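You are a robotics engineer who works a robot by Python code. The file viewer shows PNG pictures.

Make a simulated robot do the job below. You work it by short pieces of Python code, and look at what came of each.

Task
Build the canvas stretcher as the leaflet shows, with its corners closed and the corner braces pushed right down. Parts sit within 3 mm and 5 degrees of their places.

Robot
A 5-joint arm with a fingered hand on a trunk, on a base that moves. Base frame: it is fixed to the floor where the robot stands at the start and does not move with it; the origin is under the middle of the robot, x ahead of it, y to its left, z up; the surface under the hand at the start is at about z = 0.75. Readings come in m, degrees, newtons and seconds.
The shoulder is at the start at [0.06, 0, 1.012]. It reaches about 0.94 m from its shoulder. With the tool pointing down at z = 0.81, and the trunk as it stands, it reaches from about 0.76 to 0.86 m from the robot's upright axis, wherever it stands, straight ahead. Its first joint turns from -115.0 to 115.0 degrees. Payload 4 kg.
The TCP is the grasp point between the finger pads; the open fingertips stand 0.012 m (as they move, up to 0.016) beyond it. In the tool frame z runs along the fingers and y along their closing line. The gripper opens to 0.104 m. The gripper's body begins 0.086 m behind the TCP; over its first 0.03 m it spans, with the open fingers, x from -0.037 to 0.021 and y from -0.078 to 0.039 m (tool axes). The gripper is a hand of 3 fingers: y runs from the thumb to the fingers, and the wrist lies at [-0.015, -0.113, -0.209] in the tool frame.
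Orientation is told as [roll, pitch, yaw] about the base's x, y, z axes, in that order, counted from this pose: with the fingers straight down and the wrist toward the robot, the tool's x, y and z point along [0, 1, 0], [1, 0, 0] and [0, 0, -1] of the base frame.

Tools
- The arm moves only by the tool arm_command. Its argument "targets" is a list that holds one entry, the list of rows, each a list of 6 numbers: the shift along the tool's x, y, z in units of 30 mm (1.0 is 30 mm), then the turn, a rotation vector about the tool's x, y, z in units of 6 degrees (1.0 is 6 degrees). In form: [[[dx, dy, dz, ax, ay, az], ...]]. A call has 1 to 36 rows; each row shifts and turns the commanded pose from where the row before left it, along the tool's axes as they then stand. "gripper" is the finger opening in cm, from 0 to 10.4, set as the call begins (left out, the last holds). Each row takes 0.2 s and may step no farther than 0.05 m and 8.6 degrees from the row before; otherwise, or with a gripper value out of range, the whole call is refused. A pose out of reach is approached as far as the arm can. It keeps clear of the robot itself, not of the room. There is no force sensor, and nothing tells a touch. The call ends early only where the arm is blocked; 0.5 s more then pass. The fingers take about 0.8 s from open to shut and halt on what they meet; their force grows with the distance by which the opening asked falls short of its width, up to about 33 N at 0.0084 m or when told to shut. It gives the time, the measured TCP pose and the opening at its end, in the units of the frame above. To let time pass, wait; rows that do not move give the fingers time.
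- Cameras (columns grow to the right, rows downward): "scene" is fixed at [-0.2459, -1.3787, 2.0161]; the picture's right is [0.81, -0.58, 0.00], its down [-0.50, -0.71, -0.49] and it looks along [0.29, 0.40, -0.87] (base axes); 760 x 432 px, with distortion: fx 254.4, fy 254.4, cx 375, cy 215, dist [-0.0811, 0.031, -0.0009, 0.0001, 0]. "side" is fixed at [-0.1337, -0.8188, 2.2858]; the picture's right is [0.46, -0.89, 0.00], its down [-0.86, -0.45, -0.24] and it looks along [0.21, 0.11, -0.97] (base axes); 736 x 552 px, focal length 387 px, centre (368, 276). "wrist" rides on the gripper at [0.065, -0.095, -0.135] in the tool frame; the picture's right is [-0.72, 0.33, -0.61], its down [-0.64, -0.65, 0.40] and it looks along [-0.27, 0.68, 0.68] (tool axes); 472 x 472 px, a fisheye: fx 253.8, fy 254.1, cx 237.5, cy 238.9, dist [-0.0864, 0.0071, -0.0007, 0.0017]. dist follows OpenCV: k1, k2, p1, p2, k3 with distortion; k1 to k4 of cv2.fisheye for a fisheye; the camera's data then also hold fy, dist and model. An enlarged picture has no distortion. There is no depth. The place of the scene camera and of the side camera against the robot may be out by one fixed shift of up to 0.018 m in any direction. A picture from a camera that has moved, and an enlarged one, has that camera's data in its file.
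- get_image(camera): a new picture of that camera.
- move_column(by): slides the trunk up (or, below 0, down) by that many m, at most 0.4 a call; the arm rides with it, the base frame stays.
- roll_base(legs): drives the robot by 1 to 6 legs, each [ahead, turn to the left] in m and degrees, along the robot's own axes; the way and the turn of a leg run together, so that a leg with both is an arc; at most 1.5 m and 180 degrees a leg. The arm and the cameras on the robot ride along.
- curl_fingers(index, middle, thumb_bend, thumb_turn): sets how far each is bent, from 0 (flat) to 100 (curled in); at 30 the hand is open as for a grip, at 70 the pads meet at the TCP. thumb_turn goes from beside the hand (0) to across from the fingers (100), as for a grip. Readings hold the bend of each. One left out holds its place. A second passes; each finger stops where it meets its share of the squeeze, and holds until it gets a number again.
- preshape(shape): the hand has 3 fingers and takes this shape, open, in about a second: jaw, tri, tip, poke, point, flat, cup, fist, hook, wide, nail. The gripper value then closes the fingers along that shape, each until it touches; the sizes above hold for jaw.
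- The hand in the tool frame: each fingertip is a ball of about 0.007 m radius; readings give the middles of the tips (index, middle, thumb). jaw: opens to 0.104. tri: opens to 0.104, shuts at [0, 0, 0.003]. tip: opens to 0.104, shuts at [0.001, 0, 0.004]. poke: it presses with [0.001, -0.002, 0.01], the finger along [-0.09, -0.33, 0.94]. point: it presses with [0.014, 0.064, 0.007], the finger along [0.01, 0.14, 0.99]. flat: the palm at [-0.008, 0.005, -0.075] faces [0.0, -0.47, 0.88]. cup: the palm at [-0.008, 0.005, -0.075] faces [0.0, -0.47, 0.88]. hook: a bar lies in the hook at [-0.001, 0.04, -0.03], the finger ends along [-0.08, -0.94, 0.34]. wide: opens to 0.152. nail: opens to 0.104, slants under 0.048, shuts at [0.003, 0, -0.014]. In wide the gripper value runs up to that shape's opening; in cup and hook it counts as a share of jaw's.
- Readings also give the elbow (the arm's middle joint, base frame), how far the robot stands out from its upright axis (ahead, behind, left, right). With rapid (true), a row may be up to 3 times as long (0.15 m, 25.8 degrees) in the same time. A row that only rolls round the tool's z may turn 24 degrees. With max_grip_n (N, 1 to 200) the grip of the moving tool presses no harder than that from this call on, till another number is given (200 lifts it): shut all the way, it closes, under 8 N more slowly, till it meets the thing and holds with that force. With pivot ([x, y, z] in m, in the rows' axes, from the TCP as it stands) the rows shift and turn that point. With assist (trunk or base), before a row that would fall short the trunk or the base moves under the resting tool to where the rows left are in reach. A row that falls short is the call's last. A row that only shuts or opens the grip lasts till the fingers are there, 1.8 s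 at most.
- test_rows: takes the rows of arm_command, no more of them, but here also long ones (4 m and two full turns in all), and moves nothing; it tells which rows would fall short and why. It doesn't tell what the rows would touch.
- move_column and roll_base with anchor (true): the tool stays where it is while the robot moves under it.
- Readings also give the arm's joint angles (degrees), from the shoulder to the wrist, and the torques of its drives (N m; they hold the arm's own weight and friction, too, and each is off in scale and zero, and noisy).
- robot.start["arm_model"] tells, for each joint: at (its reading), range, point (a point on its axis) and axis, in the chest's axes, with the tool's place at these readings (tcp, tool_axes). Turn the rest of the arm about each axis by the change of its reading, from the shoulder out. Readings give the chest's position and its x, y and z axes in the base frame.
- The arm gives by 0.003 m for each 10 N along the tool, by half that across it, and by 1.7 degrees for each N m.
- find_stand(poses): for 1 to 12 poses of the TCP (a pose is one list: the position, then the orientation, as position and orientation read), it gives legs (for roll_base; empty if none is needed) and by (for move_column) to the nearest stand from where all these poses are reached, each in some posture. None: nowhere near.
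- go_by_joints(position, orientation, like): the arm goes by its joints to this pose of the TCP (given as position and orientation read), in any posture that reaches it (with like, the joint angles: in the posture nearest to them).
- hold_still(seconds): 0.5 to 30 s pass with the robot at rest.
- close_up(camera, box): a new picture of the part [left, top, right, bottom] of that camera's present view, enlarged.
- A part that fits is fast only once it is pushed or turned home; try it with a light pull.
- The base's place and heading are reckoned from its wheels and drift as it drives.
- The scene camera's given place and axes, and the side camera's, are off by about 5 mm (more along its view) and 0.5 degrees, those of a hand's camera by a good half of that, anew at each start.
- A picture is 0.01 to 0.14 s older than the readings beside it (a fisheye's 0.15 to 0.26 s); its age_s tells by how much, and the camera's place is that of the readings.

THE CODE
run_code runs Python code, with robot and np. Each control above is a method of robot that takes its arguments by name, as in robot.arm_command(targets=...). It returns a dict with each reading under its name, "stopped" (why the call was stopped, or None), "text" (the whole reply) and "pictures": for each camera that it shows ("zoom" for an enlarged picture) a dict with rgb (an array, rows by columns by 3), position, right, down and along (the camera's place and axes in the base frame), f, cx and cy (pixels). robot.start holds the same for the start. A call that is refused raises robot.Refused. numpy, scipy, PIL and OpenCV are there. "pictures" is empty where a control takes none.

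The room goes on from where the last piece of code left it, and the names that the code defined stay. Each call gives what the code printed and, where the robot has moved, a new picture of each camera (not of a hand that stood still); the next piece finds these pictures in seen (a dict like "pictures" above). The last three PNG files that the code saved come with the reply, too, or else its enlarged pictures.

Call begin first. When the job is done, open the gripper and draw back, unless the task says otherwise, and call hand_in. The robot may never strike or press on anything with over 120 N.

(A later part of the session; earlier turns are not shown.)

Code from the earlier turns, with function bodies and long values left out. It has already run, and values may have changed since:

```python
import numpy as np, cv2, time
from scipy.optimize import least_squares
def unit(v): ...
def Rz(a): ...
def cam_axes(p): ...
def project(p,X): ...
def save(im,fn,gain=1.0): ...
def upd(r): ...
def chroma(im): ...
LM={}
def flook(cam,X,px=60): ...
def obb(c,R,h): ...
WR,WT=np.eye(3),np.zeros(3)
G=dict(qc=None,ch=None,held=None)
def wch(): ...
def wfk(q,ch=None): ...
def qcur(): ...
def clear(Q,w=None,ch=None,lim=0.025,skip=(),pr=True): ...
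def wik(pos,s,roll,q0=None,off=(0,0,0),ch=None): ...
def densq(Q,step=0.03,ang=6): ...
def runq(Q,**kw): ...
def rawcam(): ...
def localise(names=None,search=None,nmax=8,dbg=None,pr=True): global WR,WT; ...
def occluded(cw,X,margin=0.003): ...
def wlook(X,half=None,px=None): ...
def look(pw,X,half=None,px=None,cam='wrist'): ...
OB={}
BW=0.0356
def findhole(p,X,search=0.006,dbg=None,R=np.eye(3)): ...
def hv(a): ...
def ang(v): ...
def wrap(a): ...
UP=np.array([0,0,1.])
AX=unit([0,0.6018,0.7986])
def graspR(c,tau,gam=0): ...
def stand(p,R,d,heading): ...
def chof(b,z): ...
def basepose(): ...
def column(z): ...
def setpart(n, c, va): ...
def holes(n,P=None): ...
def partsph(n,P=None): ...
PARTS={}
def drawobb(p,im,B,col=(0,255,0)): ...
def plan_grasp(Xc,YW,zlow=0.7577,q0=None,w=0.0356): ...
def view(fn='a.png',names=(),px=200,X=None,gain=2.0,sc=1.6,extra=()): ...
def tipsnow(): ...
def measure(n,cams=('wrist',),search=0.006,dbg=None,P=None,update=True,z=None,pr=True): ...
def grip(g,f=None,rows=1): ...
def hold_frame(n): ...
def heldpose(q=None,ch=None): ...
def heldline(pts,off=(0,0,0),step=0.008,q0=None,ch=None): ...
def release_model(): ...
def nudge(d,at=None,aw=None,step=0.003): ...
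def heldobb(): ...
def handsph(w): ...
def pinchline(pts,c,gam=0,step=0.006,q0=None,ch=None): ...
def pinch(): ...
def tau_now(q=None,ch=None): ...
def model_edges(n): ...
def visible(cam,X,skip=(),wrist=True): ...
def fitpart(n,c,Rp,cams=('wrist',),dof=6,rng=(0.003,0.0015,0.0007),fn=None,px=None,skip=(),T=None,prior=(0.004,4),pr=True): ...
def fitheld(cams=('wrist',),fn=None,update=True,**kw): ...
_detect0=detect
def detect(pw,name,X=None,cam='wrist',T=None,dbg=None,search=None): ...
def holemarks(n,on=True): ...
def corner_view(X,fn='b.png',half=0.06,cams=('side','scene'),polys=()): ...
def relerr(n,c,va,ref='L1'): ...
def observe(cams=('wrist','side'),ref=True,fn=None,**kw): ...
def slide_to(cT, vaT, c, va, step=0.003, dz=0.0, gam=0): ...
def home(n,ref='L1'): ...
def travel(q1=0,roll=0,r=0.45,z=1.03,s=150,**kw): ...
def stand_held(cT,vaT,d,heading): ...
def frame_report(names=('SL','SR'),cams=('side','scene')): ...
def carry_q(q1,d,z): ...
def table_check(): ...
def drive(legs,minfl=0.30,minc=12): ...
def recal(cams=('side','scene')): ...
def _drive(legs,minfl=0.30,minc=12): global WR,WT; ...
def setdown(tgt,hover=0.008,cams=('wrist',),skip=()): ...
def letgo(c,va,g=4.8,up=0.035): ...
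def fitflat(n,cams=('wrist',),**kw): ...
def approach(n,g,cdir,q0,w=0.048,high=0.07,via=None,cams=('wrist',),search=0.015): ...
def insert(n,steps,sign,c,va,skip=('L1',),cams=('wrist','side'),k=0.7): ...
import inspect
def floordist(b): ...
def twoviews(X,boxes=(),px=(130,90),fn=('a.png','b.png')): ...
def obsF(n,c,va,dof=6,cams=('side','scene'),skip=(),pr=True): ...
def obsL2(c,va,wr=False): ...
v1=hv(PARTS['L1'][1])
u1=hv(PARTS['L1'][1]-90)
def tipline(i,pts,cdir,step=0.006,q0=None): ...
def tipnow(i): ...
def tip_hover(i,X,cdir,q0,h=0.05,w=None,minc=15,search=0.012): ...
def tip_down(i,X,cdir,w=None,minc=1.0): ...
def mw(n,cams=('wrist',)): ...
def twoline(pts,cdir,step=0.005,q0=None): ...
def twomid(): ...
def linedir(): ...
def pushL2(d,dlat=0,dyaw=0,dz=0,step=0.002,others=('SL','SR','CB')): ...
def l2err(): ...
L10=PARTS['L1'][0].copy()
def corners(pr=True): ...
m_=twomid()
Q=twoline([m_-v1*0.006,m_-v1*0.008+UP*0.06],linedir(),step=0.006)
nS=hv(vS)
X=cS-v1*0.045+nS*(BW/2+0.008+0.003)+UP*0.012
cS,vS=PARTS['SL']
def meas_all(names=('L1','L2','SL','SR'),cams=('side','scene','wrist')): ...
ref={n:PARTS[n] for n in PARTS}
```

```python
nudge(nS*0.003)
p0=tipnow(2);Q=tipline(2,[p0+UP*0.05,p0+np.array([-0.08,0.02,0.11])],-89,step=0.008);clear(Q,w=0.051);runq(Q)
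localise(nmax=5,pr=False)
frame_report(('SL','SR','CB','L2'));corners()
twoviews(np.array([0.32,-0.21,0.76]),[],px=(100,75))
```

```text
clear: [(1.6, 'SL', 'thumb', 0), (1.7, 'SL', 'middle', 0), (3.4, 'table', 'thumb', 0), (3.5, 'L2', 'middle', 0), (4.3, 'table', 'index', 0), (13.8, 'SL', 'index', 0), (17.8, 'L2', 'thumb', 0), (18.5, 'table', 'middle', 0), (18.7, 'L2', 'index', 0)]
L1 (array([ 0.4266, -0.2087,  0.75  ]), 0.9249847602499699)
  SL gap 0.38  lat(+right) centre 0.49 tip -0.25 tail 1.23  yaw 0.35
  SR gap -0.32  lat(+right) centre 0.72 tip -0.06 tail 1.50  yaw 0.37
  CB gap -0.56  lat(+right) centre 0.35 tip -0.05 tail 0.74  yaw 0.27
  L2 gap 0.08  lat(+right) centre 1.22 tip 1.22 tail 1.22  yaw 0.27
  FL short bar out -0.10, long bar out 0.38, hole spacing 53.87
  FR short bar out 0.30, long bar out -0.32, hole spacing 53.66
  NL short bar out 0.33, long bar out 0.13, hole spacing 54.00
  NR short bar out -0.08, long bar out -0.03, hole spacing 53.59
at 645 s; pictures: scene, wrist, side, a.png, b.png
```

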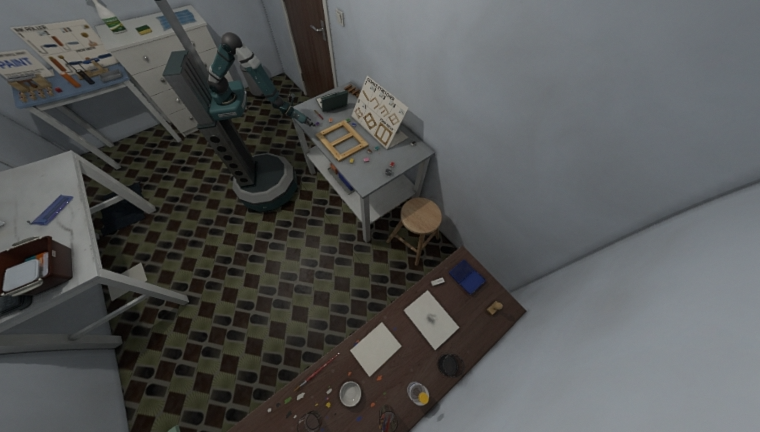

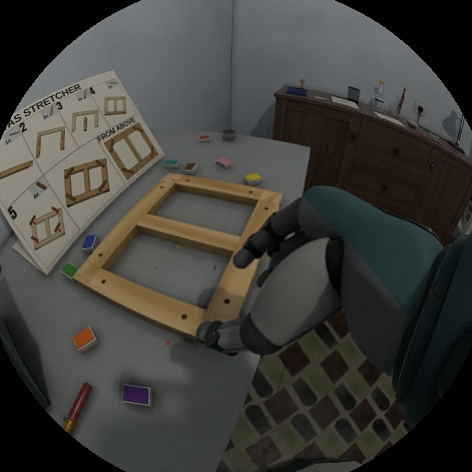

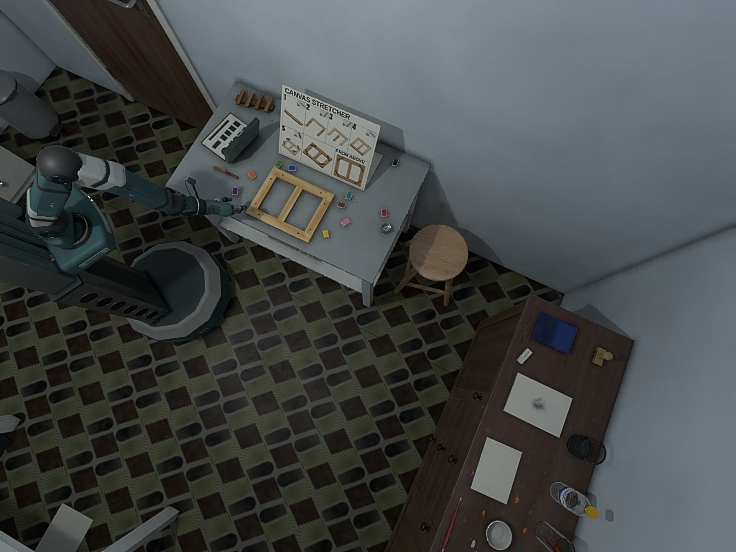

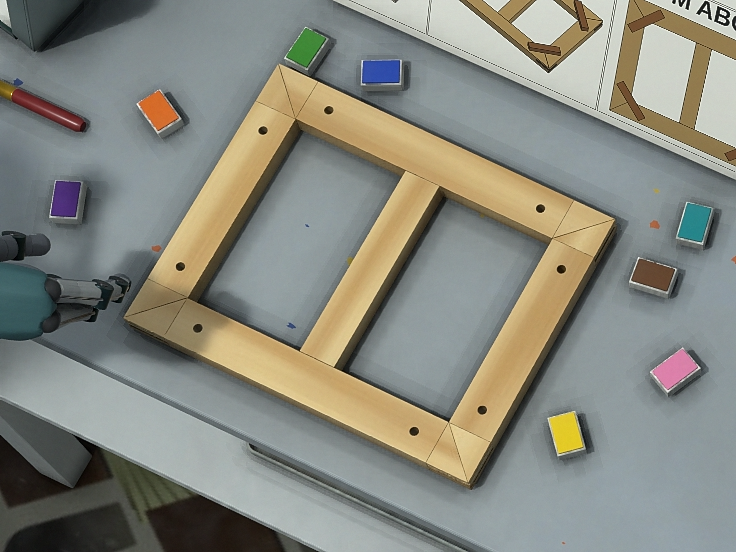

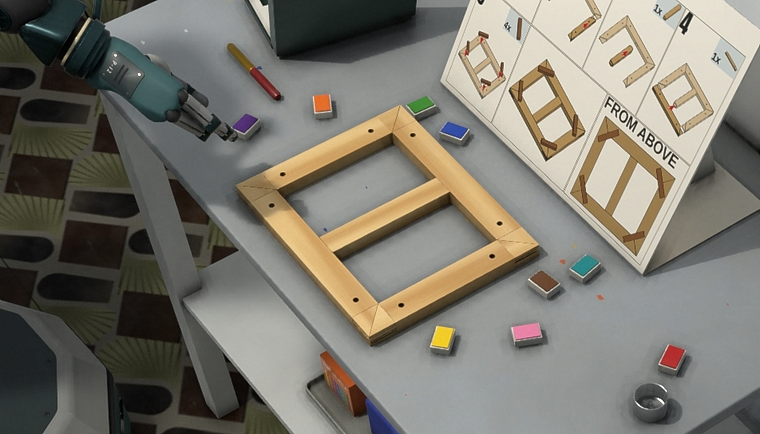

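```python
twoviews(np.array([0.69,0.205,0.77]),[],px=(50,36))
z=wlook(np.array([0.55,-0.11,0.81]),px=120);save(np.clip(z['rgb']*1.8,0,255).astype(np.uint8),'c.png')
```

```text
at 645 s; pictures: a.png, b.png, c.png
```

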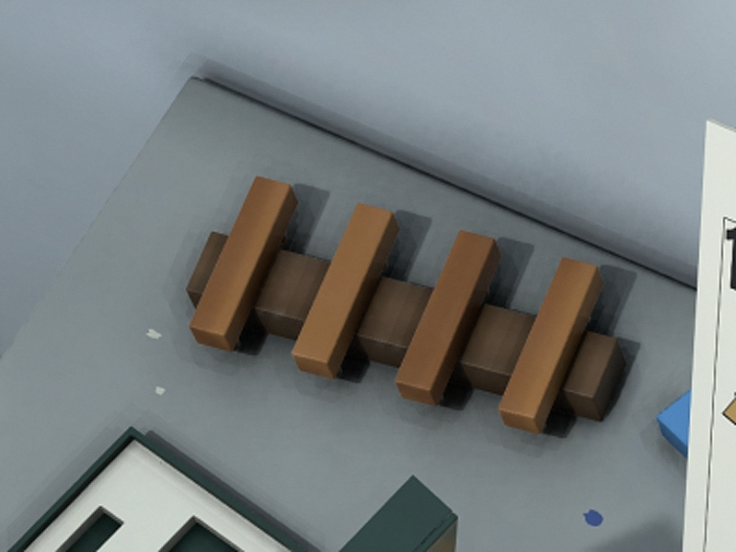

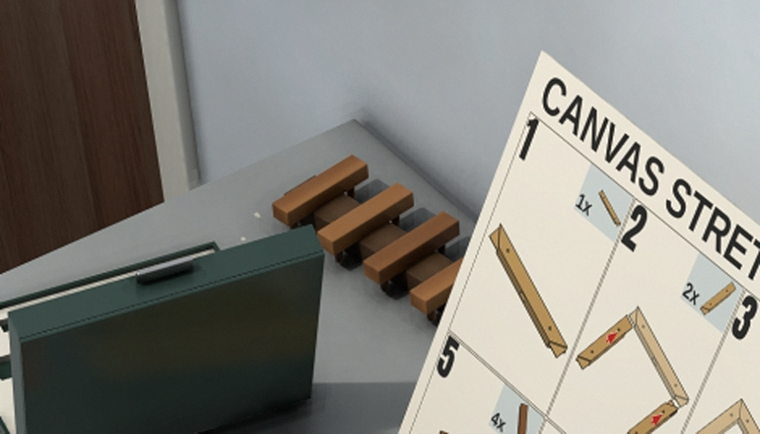

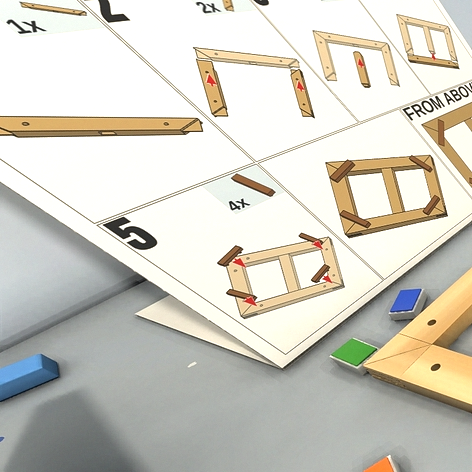

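```python
Xr=np.array([0.69,0.205,0.77]);pa=flook('side',Xr,50);pb=flook('scene',Xr,36)
def tri2(pairs,X0):
    f=lambda X:np.concatenate([project(p,X)[0]-np.array(uv) for p,uv in pairs])
    r=least_squares(f,X0);return r.x,np.abs(r.fun).max()
def onz(p,uv,z):
    r=least_squares(lambda x:project(p,np.r_[x,z])[0]-np.array(uv),[0.5,0]);return np.r_[r.x,z]
for ua,ub in (((258,177),(353,154)),((293,185),(368,165)),((222,334),(287,213)),((191,325),(273,202)),((358,204),(399,183)),((393,212),(414,194)),((327,361),(333,242)),((293,352),(317,231))):
    print(tri2([(pa,ua),(pb,ub)],Xr))
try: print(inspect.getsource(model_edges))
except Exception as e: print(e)
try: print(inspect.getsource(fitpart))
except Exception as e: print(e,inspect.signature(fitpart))
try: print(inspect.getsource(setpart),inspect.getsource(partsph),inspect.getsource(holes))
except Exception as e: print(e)
print(AX)
im=np.clip(pa['rgb']*1.6,0,255).astype(np.uint8);save(im,'a.png')
```

```text
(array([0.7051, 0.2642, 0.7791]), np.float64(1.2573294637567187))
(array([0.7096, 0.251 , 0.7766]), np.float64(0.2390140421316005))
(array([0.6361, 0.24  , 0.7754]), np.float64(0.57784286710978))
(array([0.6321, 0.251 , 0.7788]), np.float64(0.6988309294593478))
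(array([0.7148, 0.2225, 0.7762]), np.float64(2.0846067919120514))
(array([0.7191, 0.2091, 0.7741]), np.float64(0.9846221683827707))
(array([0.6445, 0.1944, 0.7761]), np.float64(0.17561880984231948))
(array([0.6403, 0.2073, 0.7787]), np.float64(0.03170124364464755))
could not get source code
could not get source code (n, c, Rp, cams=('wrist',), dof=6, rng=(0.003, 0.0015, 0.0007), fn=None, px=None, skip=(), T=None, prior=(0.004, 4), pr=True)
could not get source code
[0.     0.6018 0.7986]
at 645 s; pictures: a.png
```

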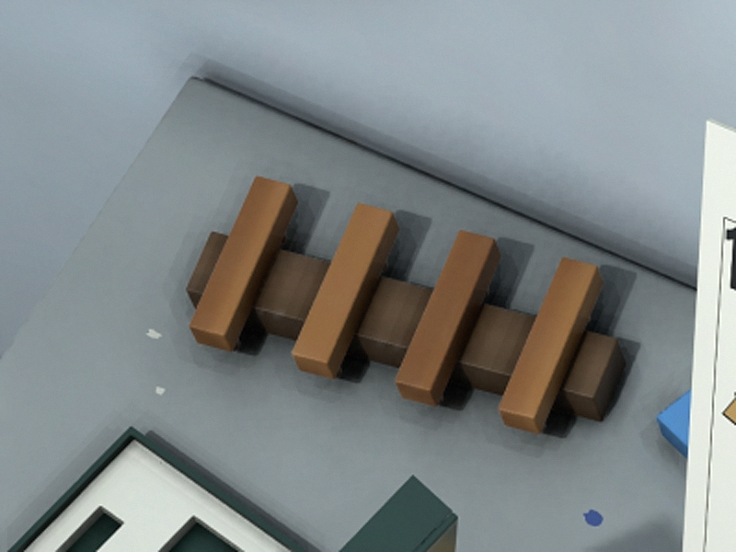

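```python
tops=[[(258,177),(293,185),(222,334),(191,325)],[(358,204),(393,212),(327,361),(293,352)],[(461,231),(497,239),(430,389),(396,381)],[(563,258),(599,266),(535,416),(500,408)]]
BR0=[]
for t in tops:
    P=np.array([onz(pa,uv,0.777) for uv in t]);cc=P.mean(0);d=(P[0]+P[1]-P[2]-P[3])/2;w=(P[0]+P[3]-P[1]-P[2])/2
    print(cc,ang(d),1000*np.linalg.norm(d),1000*np.linalg.norm(w));BR0.append((cc,ang(d)))
BRL,BRW,BRT=0.0375,0.015,0.012
E=model_edges('B1');print(type(E),len(E));print(E[:4])
import dis
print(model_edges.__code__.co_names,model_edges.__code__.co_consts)
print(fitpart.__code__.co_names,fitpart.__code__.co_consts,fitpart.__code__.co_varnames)
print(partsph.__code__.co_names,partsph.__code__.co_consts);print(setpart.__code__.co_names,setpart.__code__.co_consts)
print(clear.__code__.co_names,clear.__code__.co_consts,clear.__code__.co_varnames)
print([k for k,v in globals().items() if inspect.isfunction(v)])
save(np.zeros((8,8,3),np.uint8),'a.png')
```

```text
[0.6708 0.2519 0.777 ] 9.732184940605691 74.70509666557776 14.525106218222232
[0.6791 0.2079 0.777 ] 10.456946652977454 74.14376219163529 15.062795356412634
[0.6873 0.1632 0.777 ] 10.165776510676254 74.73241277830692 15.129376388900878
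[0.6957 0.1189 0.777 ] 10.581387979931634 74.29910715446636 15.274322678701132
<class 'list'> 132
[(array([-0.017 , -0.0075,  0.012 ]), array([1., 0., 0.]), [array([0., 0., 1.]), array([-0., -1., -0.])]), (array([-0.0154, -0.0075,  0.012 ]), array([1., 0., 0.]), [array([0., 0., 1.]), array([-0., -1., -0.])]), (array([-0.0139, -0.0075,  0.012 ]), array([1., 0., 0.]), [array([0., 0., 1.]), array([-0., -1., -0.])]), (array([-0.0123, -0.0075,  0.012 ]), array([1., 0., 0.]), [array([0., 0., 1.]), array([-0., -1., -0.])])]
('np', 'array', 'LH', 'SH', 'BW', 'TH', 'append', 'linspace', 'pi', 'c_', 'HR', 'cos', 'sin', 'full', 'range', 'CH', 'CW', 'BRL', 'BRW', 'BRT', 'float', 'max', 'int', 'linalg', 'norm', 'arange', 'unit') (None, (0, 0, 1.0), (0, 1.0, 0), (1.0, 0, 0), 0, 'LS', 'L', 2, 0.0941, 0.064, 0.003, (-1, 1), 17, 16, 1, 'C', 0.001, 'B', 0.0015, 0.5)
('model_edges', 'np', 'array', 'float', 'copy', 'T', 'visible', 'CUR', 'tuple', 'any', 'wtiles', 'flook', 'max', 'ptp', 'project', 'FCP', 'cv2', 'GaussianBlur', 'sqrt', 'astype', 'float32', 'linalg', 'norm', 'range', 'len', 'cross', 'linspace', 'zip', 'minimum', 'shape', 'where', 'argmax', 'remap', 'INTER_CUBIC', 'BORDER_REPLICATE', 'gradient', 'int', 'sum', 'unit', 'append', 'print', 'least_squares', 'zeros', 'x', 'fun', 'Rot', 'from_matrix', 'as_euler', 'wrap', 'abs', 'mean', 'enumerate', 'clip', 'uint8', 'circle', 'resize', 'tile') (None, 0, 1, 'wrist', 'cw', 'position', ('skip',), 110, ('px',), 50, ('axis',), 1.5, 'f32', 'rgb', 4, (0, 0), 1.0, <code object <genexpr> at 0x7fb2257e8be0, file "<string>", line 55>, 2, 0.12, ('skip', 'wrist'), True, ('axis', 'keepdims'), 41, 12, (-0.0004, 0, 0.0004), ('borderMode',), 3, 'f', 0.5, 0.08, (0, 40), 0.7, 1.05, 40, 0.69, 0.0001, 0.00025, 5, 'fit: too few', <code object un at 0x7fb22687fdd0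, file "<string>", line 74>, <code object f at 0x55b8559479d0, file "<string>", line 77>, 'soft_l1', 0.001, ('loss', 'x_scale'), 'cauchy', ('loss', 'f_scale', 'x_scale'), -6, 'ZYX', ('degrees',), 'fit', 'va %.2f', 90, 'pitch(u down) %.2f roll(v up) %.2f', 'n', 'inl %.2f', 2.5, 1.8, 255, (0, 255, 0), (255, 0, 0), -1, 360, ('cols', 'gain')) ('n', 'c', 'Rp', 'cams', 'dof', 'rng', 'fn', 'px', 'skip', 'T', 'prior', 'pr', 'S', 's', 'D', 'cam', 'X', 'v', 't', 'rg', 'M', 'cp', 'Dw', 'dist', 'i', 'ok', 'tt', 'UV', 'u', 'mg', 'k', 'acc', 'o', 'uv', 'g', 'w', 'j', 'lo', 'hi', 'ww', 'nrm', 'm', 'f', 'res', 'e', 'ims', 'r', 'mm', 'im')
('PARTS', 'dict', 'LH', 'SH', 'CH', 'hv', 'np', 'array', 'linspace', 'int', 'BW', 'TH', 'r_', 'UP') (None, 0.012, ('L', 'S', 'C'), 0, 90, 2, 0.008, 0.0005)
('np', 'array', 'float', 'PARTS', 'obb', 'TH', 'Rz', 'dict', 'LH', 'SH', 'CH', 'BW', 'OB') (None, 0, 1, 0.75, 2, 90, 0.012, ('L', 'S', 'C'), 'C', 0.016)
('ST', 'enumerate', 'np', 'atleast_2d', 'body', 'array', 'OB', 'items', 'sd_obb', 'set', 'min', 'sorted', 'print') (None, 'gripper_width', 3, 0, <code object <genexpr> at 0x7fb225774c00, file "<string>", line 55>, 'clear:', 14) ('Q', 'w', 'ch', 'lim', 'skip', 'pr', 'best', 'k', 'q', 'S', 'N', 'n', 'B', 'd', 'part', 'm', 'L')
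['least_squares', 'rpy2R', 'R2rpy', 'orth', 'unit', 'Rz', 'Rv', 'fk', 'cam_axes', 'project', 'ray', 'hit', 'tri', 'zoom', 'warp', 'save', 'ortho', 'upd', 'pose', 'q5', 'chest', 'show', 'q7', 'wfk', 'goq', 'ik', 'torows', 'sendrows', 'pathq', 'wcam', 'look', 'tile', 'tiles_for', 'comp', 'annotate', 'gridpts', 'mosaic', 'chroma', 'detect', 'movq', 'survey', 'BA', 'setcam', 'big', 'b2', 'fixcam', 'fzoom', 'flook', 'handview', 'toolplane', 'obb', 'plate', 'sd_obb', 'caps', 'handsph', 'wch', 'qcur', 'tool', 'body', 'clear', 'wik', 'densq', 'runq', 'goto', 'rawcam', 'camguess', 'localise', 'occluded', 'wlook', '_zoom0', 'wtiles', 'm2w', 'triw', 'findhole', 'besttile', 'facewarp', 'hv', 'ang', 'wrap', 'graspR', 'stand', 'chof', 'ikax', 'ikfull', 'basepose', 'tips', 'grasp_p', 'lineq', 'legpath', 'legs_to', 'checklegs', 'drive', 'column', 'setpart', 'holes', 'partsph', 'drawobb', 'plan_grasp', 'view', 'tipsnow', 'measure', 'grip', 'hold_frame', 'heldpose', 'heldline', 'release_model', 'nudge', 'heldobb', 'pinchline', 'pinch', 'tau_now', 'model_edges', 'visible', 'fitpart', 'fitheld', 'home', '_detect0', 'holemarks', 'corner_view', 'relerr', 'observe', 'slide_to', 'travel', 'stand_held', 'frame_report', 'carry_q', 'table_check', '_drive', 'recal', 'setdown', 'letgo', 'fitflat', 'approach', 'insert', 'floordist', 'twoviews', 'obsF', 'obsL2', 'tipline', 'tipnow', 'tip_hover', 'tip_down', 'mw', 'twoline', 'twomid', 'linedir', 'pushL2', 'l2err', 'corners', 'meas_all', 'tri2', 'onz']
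at 645 s; pictures: a.png
```

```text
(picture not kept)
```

```python
BRL,BRW,BRT=0.075,0.015,0.012
RZ=0.765
BR={}
def setbrace(n,c,dirn):
    BR[n]=(np.array(c,float),float(dirn));OB[n]=obb(np.array(c)+UP*BRT/2,Rz(dirn),[BRL/2,BRW/2,BRT/2])
for i,(cc,a_) in enumerate(BR0): setbrace('B%d'%(i+1),np.r_[cc[:2],RZ],10.4)
rc=np.mean([b[0] for b in BR0],0)
OB['rack']=obb(np.r_[rc[:2],0.7575],Rz(10.4),[0.017,0.092,0.0075])
OB['eraser']=obb(np.array([0.69,0.045,0.757]),Rz(0),[0.03,0.03,0.008])
OB['door']=obb(np.array([0.75,0.95,1.0]),Rz(1.8),[0.07,0.5,1.0])
print(OB['wall'],OB['box'],OB['lid'])
c_,C_=wch();pos=c_+C_@np.array([0.06+0.42*np.cos(np.radians(68)),-0.42*np.sin(np.radians(68)),0]);pos[2]=1.03
qT,ok=wik(pos,148,0);print(qT,ok,wfk(qT))
Q=densq([qcur(),qT],step=0.03,ang=7);L=clear(Q,w=0.051,lim=0.08)
R=graspR(-67.6,0);p=BR['B1'][0]+UP*0.012
for d in (0.5,0.55): bP=stand(p,R,d,0);print(bP,floordist(bP))
p=BR['B4'][0]+UP*0.012
for d in (0.62,0.65): bP=stand(p,R,d,0);print(bP,floordist(bP))
save(np.zeros((8,8,3),np.uint8),'a.png')
```

```text
(array([0.885, 0.   , 1.   ]), array([[ 0.9995, -0.0314,  0.    ],
       [ 0.0314,  0.9995,  0.    ],
       [ 0.    ,  0.    ,  1.    ]]), array([0.1, 2. , 1. ])) (array([0.478, 0.195, 0.762]), array([[ 0.9854,  0.1702,  0.    ],
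       [-0.1702,  0.9854, -0.    ],
       [-0.    ,  0.    ,  1.    ]]), array([0.1  , 0.072, 0.012])) (array([0.46  , 0.0891, 0.8339]), array([[ 0.9853,  0.0607,  0.1598],
       [-0.1709,  0.3496,  0.9212],
       [ 0.    , -0.9349,  0.3548]]), array([0.098 , 0.0695, 0.011 ]))
[ 70.0483  -1.9894 130.9096  19.0799   0.    ] True (array([-0.2085, -0.0923,  1.03  ]), array([[ 0.9968, -0.0795,  0.0069],
       [-0.0798, -0.993 ,  0.0869],
       [-0.0001, -0.0871, -0.9962]]))
clear: []
[0.3631 0.8133 0.    ] [('wall', 0.396), ('legL', 0.518), ('under', 0.528)]
[0.3441 0.8595 0.    ] [('wall', 0.414), ('bin', 0.516), ('legL', 0.557)]
[0.3423 0.7913 0.    ] [('wall', 0.418), ('legL', 0.491), ('under', 0.507)]
[0.3309 0.819  0.    ] [('wall', 0.428), ('legL', 0.515), ('under', 0.535)]
at 645 s; pictures: a.png
```

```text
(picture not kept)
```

```python
runq(Q)
r=upd(robot.preshape(shape='jaw'));grip(3.0,10)
b=basepose()
legs=[[0,float(wrap(-90-b[2]))],[float(-(0.81-b[1])),0],[0,90],[float(0.33-b[0]),0]];print(legs)
drive(legs)
print(basepose())
save(np.zeros((8,8,3),np.uint8),'a.png')
```

```text
grip 0.031 [[0.0061, 0.0217, 0.0039], [-0.0111, 0.0218, 0.0027], [-0.0004, -0.0227, 0.0029]] [59.0, 59.0, 59.0, 100.0]
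[[0, -65.47347349904113], [-0.4578130952139056, 0], [0, 90], [0.5746212291275173, 0]]
end [0.33 0.81 0.  ] floor {'legL': 0.41} arm []
odometry [0.317  0.814  0.8455] taken [0.3235 0.812  0.4228]
[0.3235 0.812  0.4228]
at 664 s; pictures: scene, wrist, side, a.png
```

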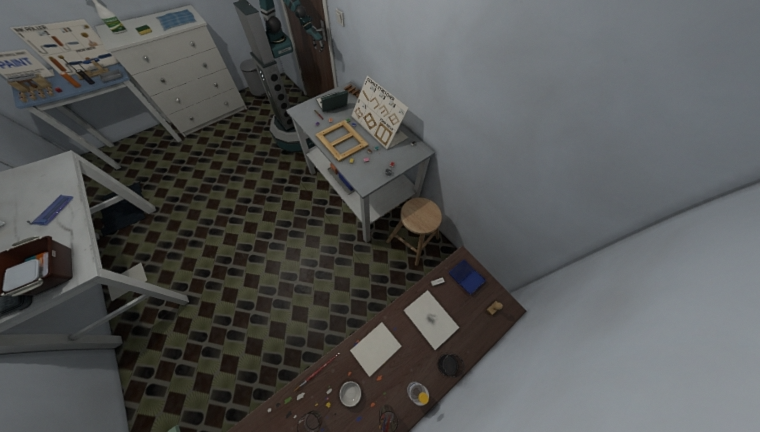

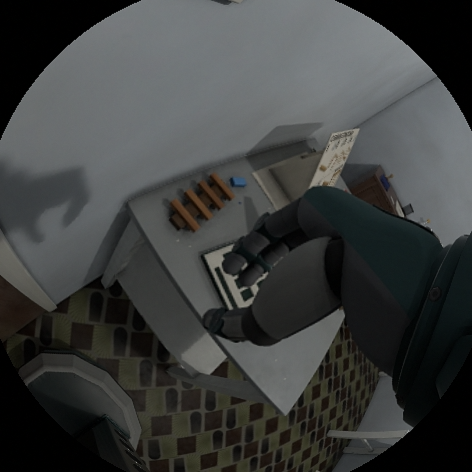

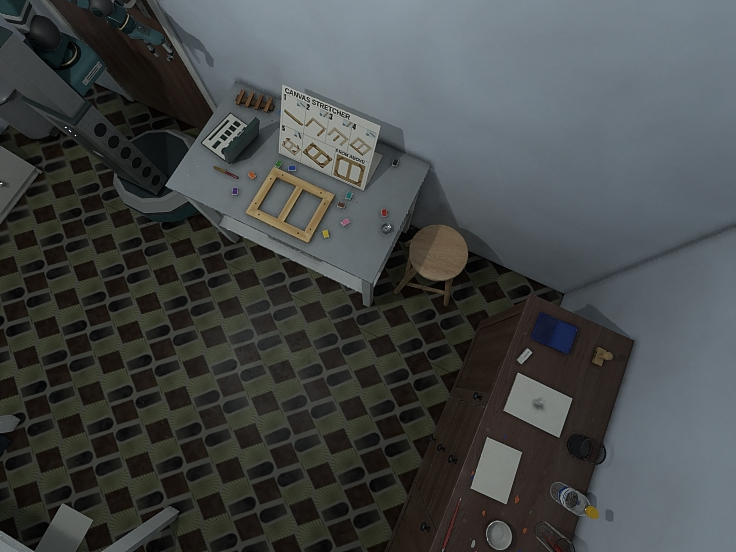

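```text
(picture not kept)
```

```python
for k,v in LM.items(): print(k,{a:(np.round(b,4) if isinstance(b,np.ndarray) else b) for a,b in v.items()})
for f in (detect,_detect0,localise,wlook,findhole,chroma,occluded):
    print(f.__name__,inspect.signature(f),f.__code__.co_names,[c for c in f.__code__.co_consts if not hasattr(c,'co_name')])
cw=rawcam() if False else None
z=flook('side',np.array([0.6,0.17,0.75]),110);save(np.clip(z['rgb']*1.6,0,255).astype(np.uint8),'a.png');zs=z
```

```text
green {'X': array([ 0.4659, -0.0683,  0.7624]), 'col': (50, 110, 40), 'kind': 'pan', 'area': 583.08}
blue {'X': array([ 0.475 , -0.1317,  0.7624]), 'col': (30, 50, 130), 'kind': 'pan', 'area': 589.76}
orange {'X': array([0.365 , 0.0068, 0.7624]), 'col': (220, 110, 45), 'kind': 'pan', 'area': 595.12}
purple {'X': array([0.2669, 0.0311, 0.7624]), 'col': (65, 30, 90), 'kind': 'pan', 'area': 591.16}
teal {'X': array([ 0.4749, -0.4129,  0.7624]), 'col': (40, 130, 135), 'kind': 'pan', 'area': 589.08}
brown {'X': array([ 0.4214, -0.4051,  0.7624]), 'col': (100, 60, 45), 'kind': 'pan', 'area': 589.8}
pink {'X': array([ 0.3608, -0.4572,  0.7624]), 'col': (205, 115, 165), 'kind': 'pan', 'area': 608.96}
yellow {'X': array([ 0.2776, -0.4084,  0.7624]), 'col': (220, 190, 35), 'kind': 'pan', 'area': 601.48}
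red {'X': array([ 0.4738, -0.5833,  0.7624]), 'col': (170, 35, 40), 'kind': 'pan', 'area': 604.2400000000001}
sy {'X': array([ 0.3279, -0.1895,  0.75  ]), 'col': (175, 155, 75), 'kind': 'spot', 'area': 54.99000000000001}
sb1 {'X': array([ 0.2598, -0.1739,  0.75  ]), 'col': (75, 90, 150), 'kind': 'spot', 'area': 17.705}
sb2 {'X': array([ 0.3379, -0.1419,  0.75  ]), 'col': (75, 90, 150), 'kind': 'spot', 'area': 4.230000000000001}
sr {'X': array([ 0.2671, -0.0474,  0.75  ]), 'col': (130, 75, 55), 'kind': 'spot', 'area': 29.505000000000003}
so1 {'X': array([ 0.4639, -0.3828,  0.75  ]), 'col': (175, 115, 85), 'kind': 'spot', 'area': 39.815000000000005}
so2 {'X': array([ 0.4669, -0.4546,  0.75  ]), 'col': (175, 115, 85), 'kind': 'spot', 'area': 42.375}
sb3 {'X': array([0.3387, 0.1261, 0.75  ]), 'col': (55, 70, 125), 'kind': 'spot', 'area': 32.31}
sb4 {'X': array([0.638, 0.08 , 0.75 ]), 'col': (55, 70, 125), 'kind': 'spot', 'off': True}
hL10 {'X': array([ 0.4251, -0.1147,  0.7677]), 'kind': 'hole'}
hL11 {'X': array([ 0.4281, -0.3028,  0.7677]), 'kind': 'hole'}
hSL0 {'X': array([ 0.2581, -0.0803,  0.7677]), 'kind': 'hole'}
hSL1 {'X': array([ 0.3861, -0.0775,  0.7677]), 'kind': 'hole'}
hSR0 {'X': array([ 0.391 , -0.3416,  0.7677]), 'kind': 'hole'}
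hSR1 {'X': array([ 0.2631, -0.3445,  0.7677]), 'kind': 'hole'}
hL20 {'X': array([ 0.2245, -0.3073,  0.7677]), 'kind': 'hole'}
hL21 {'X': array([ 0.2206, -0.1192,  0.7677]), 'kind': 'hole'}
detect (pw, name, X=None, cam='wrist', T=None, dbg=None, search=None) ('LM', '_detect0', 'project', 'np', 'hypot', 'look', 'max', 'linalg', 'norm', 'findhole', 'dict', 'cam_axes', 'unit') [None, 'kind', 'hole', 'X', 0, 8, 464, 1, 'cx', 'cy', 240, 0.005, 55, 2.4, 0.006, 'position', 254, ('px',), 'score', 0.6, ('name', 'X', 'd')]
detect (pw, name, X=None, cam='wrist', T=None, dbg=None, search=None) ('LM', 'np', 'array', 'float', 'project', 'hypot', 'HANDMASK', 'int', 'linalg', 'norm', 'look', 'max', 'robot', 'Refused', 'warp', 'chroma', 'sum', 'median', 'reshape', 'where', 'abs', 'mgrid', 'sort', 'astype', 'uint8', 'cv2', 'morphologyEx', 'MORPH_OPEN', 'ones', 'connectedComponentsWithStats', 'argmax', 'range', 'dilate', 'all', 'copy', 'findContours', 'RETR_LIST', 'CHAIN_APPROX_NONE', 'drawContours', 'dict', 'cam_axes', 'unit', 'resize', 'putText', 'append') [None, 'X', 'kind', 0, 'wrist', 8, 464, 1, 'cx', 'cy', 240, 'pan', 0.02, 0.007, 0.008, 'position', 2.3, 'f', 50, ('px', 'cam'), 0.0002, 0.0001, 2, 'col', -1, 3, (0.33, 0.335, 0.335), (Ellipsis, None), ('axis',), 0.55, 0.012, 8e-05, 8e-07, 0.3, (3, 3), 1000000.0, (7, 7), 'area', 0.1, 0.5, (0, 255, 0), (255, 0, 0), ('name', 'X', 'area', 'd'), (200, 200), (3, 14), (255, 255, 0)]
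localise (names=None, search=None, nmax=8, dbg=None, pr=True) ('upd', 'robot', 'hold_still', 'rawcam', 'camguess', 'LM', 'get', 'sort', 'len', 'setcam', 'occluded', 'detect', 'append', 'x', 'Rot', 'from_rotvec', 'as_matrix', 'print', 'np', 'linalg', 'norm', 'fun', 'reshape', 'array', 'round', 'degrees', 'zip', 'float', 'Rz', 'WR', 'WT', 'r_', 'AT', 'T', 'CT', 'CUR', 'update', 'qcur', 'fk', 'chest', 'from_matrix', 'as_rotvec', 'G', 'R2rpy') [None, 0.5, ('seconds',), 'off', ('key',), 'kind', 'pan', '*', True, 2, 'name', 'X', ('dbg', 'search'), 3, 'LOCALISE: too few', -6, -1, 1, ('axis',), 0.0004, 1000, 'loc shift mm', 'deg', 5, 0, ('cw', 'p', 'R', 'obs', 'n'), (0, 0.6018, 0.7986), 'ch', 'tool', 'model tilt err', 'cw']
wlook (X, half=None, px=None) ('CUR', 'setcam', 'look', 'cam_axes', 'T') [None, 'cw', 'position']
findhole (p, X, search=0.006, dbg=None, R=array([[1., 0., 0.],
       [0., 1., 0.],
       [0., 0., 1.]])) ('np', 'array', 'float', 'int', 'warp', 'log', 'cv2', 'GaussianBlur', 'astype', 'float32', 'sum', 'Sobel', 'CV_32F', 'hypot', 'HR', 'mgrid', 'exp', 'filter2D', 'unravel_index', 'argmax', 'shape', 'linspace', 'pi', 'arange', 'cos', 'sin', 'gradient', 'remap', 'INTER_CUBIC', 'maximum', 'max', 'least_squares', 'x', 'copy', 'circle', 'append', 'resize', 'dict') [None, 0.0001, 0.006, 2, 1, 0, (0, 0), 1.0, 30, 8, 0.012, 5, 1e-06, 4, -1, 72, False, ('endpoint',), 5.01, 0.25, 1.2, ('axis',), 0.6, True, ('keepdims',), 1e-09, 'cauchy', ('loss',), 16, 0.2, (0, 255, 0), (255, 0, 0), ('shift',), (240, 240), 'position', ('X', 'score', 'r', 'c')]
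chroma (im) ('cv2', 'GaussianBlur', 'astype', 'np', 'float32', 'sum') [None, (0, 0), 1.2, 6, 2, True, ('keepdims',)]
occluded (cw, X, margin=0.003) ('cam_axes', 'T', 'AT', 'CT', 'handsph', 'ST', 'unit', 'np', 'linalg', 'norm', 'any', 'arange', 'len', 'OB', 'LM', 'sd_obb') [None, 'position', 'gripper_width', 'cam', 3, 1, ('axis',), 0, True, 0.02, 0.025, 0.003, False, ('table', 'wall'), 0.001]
at 664 s; pictures: a.png
```

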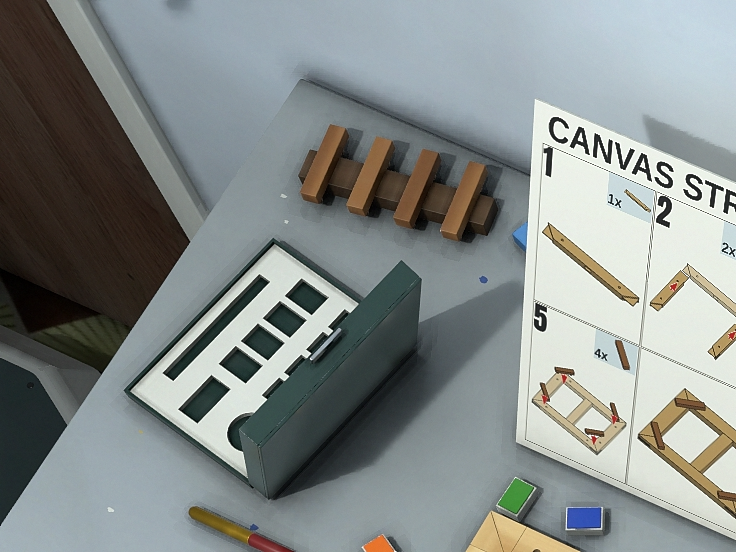

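```python
def blob(p,X,half=0.012,bright=True,ret=False):
    # centroid of a light (or dark) paint spot on the table plane, in picture p
    res=0.0001;n=int(half/res);gx,gy=np.meshgrid(np.arange(-n,n+1)*res,np.arange(-n,n+1)*res)
    P=np.c_[X[0]+gx.ravel(),X[1]+gy.ravel(),np.full(gx.size,X[2])];uv=project(p,P).reshape(2*n+1,2*n+1,2).astype(np.float32)
    im=cv2.remap(p['rgb'],uv[...,0],uv[...,1],cv2.INTER_LINEAR,borderMode=cv2.BORDER_REPLICATE).astype(np.float32)
    L=cv2.GaussianBlur(im.sum(2) if bright else -(im[...,0]+im[...,1]-im[...,2]),(0,0),2)
    bg=cv2.morphologyEx(L,cv2.MORPH_OPEN,cv2.getStructuringElement(cv2.MORPH_ELLIPSE,(75,75)));D=L-bg
    k=np.unravel_index(np.argmax(cv2.GaussianBlur(D,(0,0),8)),D.shape);m=(D>0.5*D[k]).astype(np.uint8)
    _,lab=cv2.connectedComponents(m);m=lab==lab[k]
    return np.array([X[0]+gx[m].mean(),X[1]+gy[m].mean(),X[2]]),m.sum()*res*res*1e6,D[k]/max(1,abs(np.median(L)))
SP={}
for nm,uv,br in (('w1',(284,195),True),('w2',(286,223),True),('b4',(483,279),False),('w3',(110,510),True)):
    X=onz(zs,uv,0.75);o=blob(flook('side',X,40),X,0.007,br);print(nm,o);SP[nm]=dict(X=o[0],area=o[1],bright=br)
    if nm in('w1','w2','w3'): print('   scene',blob(flook('scene',X,30),X,0.007,br))
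localise(search=0.02)
z=wlook(np.array([0.66,0.19,0.76]),px=130);im=np.clip(z['rgb']*2,0,255).astype(np.uint8)
for n in list(BR)+['rack']: drawobb(z,im,OB[n])
for k,v in SP.items():
    u,v_=project(z,v['X'])[0];cv2.circle(im,(int(u),int(v_)),5,(255,0,0),1)
save(cv2.resize(im,None,fx=1.6,fy=1.6),'a.png')
```

```text
w1 (array([0.6358, 0.2834, 0.75  ]), np.float64(16.53), np.float32(0.35366887))
   scene (array([0.6362, 0.2841, 0.75  ]), np.float64(13.89), np.float32(0.39883468))
w2 (array([0.6139, 0.2665, 0.75  ]), np.float64(10.180000000000001), np.float32(0.3398602))
   scene (array([0.614 , 0.2667, 0.75  ]), np.float64(7.57), np.float32(0.40598533))
b4 (array([0.6447, 0.0752, 0.75  ]), np.float64(42.220000000000006), np.float32(0.8349887))
w3 (array([0.2952, 0.2472, 0.75  ]), np.float64(19.53), np.float32(0.25419304))
   scene (array([0.2948, 0.2467, 0.75  ]), np.float64(18.000000000000004), np.float32(0.3007151))
LOCALISE: too few []
tool [0.5453 0.4248 1.0305] [ -0.13   4.83 -69.38] model tilt err [-0.18  0.01  0.03]
at 665 s; pictures: scene, wrist, side, a.png
```

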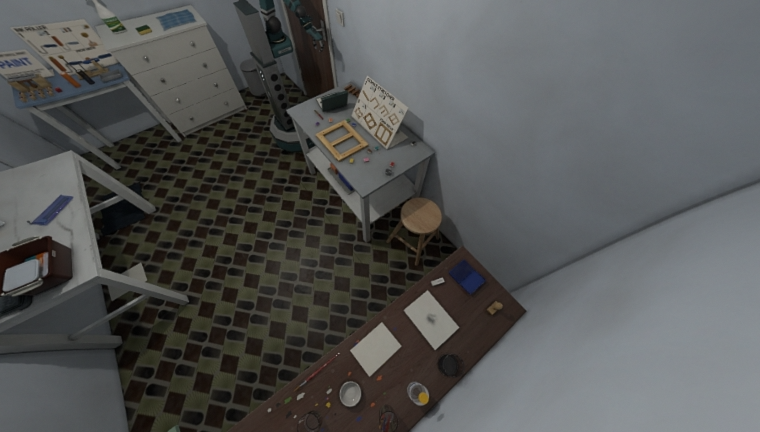

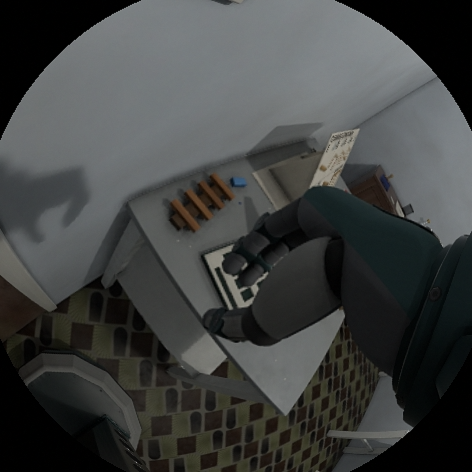

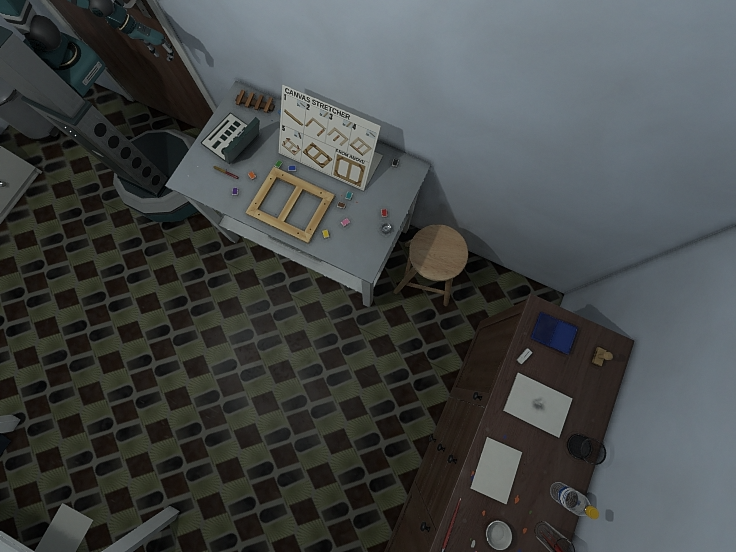

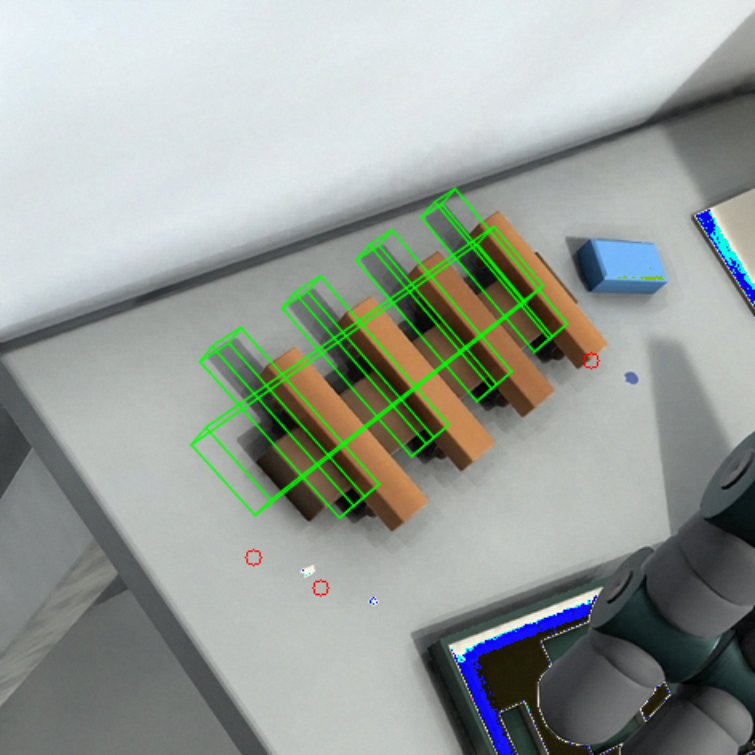

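```python
import dis,io,contextlib
def brief(f):
    out=[]
    for i in dis.get_instructions(f):
        if i.opname.startswith(('LOAD_','STORE_')) : out.append(('>' if i.opname.startswith('STORE') else '')+str(i.argval if not hasattr(i.argval,'co_name') else '<fn>'))
        elif i.opname=='BINARY_OP': out.append(i.argrepr)
        elif i.opname.startswith('CALL'): out.append('()')
        elif i.opname=='KW_NAMES': out.append('kw')
        elif i.opname=='BINARY_SUBSCR': out.append('[]')
        elif i.opname.startswith(('RETURN','COMPARE','POP_JUMP','FOR_')): out.append(i.opname[:6]+str(i.argrepr))
    return ' '.join(out)
print(brief(detect));print();print(brief(localise))
for c_ in localise.__code__.co_consts:
    if hasattr(c_,'co_name'): print(c_.co_name,brief(c_))
save(np.zeros((8,8,3),np.uint8),'a.png')
```

```text
LM name [] >L L kind [] hole COMPARbool(!=) POP_JUto L1 _detect0 ('pw', 'name') ('X', 'cam') ('T', 'dbg') search () RETURN L X [] >X project ('pw', 'X') () 0 [] >uv 8 uv 0 [] COMPARbool(<) POP_JUto L2 464 COMPARbool(<) POP_JUto L6 RETURNNone 8 uv 1 [] COMPARbool(<) POP_JUto L4 464 COMPARbool(<) POP_JUto L6 RETURNNone np hypot uv 0 [] pw cx [] - uv 1 [] pw cy [] - () 240 COMPARbool(>) POP_JUto L7 RETURNNone search POP_JUto L8 0.005 >s look ('pw', 'X') max 55 2.4 s 0.006 + * np linalg norm ('X', 'pw') position [] - () / 254 * () ('px',) () >p findhole ('p', 'X') ('s', 'dbg') () >o o score [] 0.6 COMPARbool(<) POP_JUto L9 RETURNNone dict ('name', 'o') X [] cam_axes p () unit o X [] p position [] - () @ ('name', 'X', 'd') () RETURN

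upd robot hold_still 0.5 ('seconds',) () () rawcam () >pw camguess pw () >c0 >A0 c0 A0 >('A', 'c') names POP_JUto L1 LM n FOR_ITto L4 >n LM n [] get off () POP_JUto L3 n >names >n names sort c0 <fn> ('key',) () >obs A0 c0 <fn> >solve search POP_JUto L8 names n FOR_ITto L7 >n LM n [] kind [] pan COMPARbool(==) POP_JUto L6 n >n * + names + >names search >second names FOR_ITto L21 >n n * COMPARbool(==) POP_JUto L10 True >second second POP_JUto L11 len obs () 2 COMPARbool(>=) POP_JUto L14 ('n', 'obs') o FOR_ITto L13 >('o', 'o') name [] >o POP_JUto L15 setcam ('pw', 'c') A () >cw occluded cw LM n [] X [] () POP_JUto L16 detect ('cw', 'n') dbg len obs () 2 COMPARbool(<) POP_JUto L17 LM n [] kind [] pan COMPARbool(==) POP_JUto L17 search None ('dbg', 'search') () >o o POP_JUto L19 obs append o () solve obs () >s c0 s x None 3 + >c Rot from_rotvec s x 3 None () as_matrix () A0 @ >A len obs () nmax COMPARbool(>=) POP_JUto L20 len obs () 2 COMPARbool(<) POP_JUto L25 print LOCALISE: too few obs o FOR_ITto L24 >('o', 'o') name [] >o () obs POP_JUto L31 np linalg norm s fun None -6 reshape -1 3 () 1 ('axis',) () 0.0004 * np array obs o FOR_ITto L27 >o np linalg norm LM o name [] [] X [] c - () >o () * 1000 * >e pr POP_JUto L30 print loc shift mm s x None 3 1000 * round 1 () deg np degrees s x 3 None () round 2 () zip ('obs', 'e') () o k FOR_ITto L29 >o >k o name [] round float k () 2 () >k >o () Rz np degrees s x 5 [] () () >dR dR WR @ >WR dR WT c0 - @ c0 + np r_ s x None 2 0 [] + >WT A AT T @ >R c R CT @ - >p CUR update setcam ('pw', 'c') A () p R obs len obs () ('cw', 'p', 'R', 'obs', 'n') () qcur () >q fk q () >pc >Rc WR chest () 1 [] @ >C Rot from_matrix R C Rc @ T @ () as_rotvec () >rv R np array (0, 0.6018, 0.7986) () @ >ax Rz np degrees rv 2 [] () () C @ >C p C pc @ - C G ch >None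 pr POP_JUto L32 print tool p R2rpy R () round 2 () model tilt err np degrees rv () round 2 () () CUR cw [] RETURN >n >n >o >o >o >k >o
<lambda> np linalg norm LM n [] X [] c0 - () RETURN
solve A0 c0 obs <fn> >f len obs () 3 COMPARbool(>) POP_JUto L1 least_squares f np zeros 6 () cauchy 0.001 3 ('loss', 'x_scale', 'f_scale') () least_squares f np zeros 6 () 0.001 ('x_scale',) () >s len obs () 3 COMPARbool(>) POP_JUto L3 least_squares f np zeros 6 () soft_l1 0.001 ('loss', 'x_scale') () >s0 least_squares ('f', 's0') x cauchy 0.001 3 ('loss', 'x_scale', 'f_scale') () >s s RETURN
at 665 s; pictures: a.png
```

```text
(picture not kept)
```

```python
_detect1=detect
def detect(pw,name,X=None,cam='wrist',T=None,dbg=None,search=None):
    L=LM[name]
    if L['kind']!='blob': return _detect1(pw,name,X,cam,T,dbg,search)
    X=L['X'];uv=project(pw,X)[0]
    if not(8<uv[0]<464 and 8<uv[1]<464) or np.hypot(uv[0]-pw['cx'],uv[1]-pw['cy'])>235: return None
    dist=np.linalg.norm(X-pw['position'])
    if dist>0.6: return None
    p=look(pw,X,px=max(50,2.6*0.012/dist*254))
    Xo,area,con=blob(p,X,0.008,L['bright'])
    if con<0.12 or not(0.45<area/L['area']<1.9): return None
    return dict(name=name,X=Xo,d=cam_axes(p)@unit(Xo-p['position']))
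for k,v in SP.items(): LM[k]=dict(X=v['X'],kind='blob',bright=v['bright'],area=v['area'])
def shiftworld(dxy,dyaw=0,about=None):
    global WR,WT
    dR=Rz(dyaw);a=np.zeros(3) if about is None else np.r_[about[:2],0];d=np.r_[dxy[:2],0]
    WR=dR@WR;WT=dR@(WT-a)+a+d
    if G.get('ch') is not None: G['ch']=(dR@(G['ch'][0]-a)+a+d,dR@G['ch'][1])
seenP=np.array([onz(z,np.array(uv)/1.6,0.75) for uv in ((307,570),(374,601),(631,378))]);trueP=np.array([SP[k]['X'] for k in ('w1','w2','b4')])
print(trueP-seenP);dy=wrap(ang(trueP[2]-trueP[0])-ang(seenP[2]-seenP[0]));print(dy)
shiftworld((trueP-seenP).mean(0),dy,seenP.mean(0))
localise()
print(basepose())
def bview(X,px=130,fn='a.png',extra=(),names=None):
    z=wlook(X,px=px);im=np.clip(z['rgb']*2.0,0,255).astype(np.uint8)
    for n in (list(BR)+['rack'] if names is None else names):
        if n in OB: drawobb(z,im,OB[n])
    for B in extra: drawobb(z,im,B,(255,0,255))
    for t in tipsnow():
        u,v_=project(z,t)[0];cv2.circle(im,(int(u),int(v_)),2,(255,0,0),-1)
    save(cv2.resize(im,None,fx=1.7,fy=1.7,interpolation=cv2.INTER_CUBIC),fn);return z
z=bview(np.array([0.66,0.19,0.76]))
```

```text
[[0.0132 0.0163 0.    ]
 [0.0141 0.0165 0.    ]
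 [0.0163 0.0164 0.    ]]
0.8440259764493021
loc shift mm [ 1.  -0.2 -0.4] deg [ 0.01 -0.01 -0.18] {'w1': 0.02, 'w2': 0.02, 'w3': 0.01}
tool [0.5571 0.44   1.03  ] [ -0.11   4.84 -68.72] model tilt err [-0.17 -0.    0.02]
[0.3313 0.8247 1.1072]
at 665 s; pictures: scene, wrist, side, a.png
```

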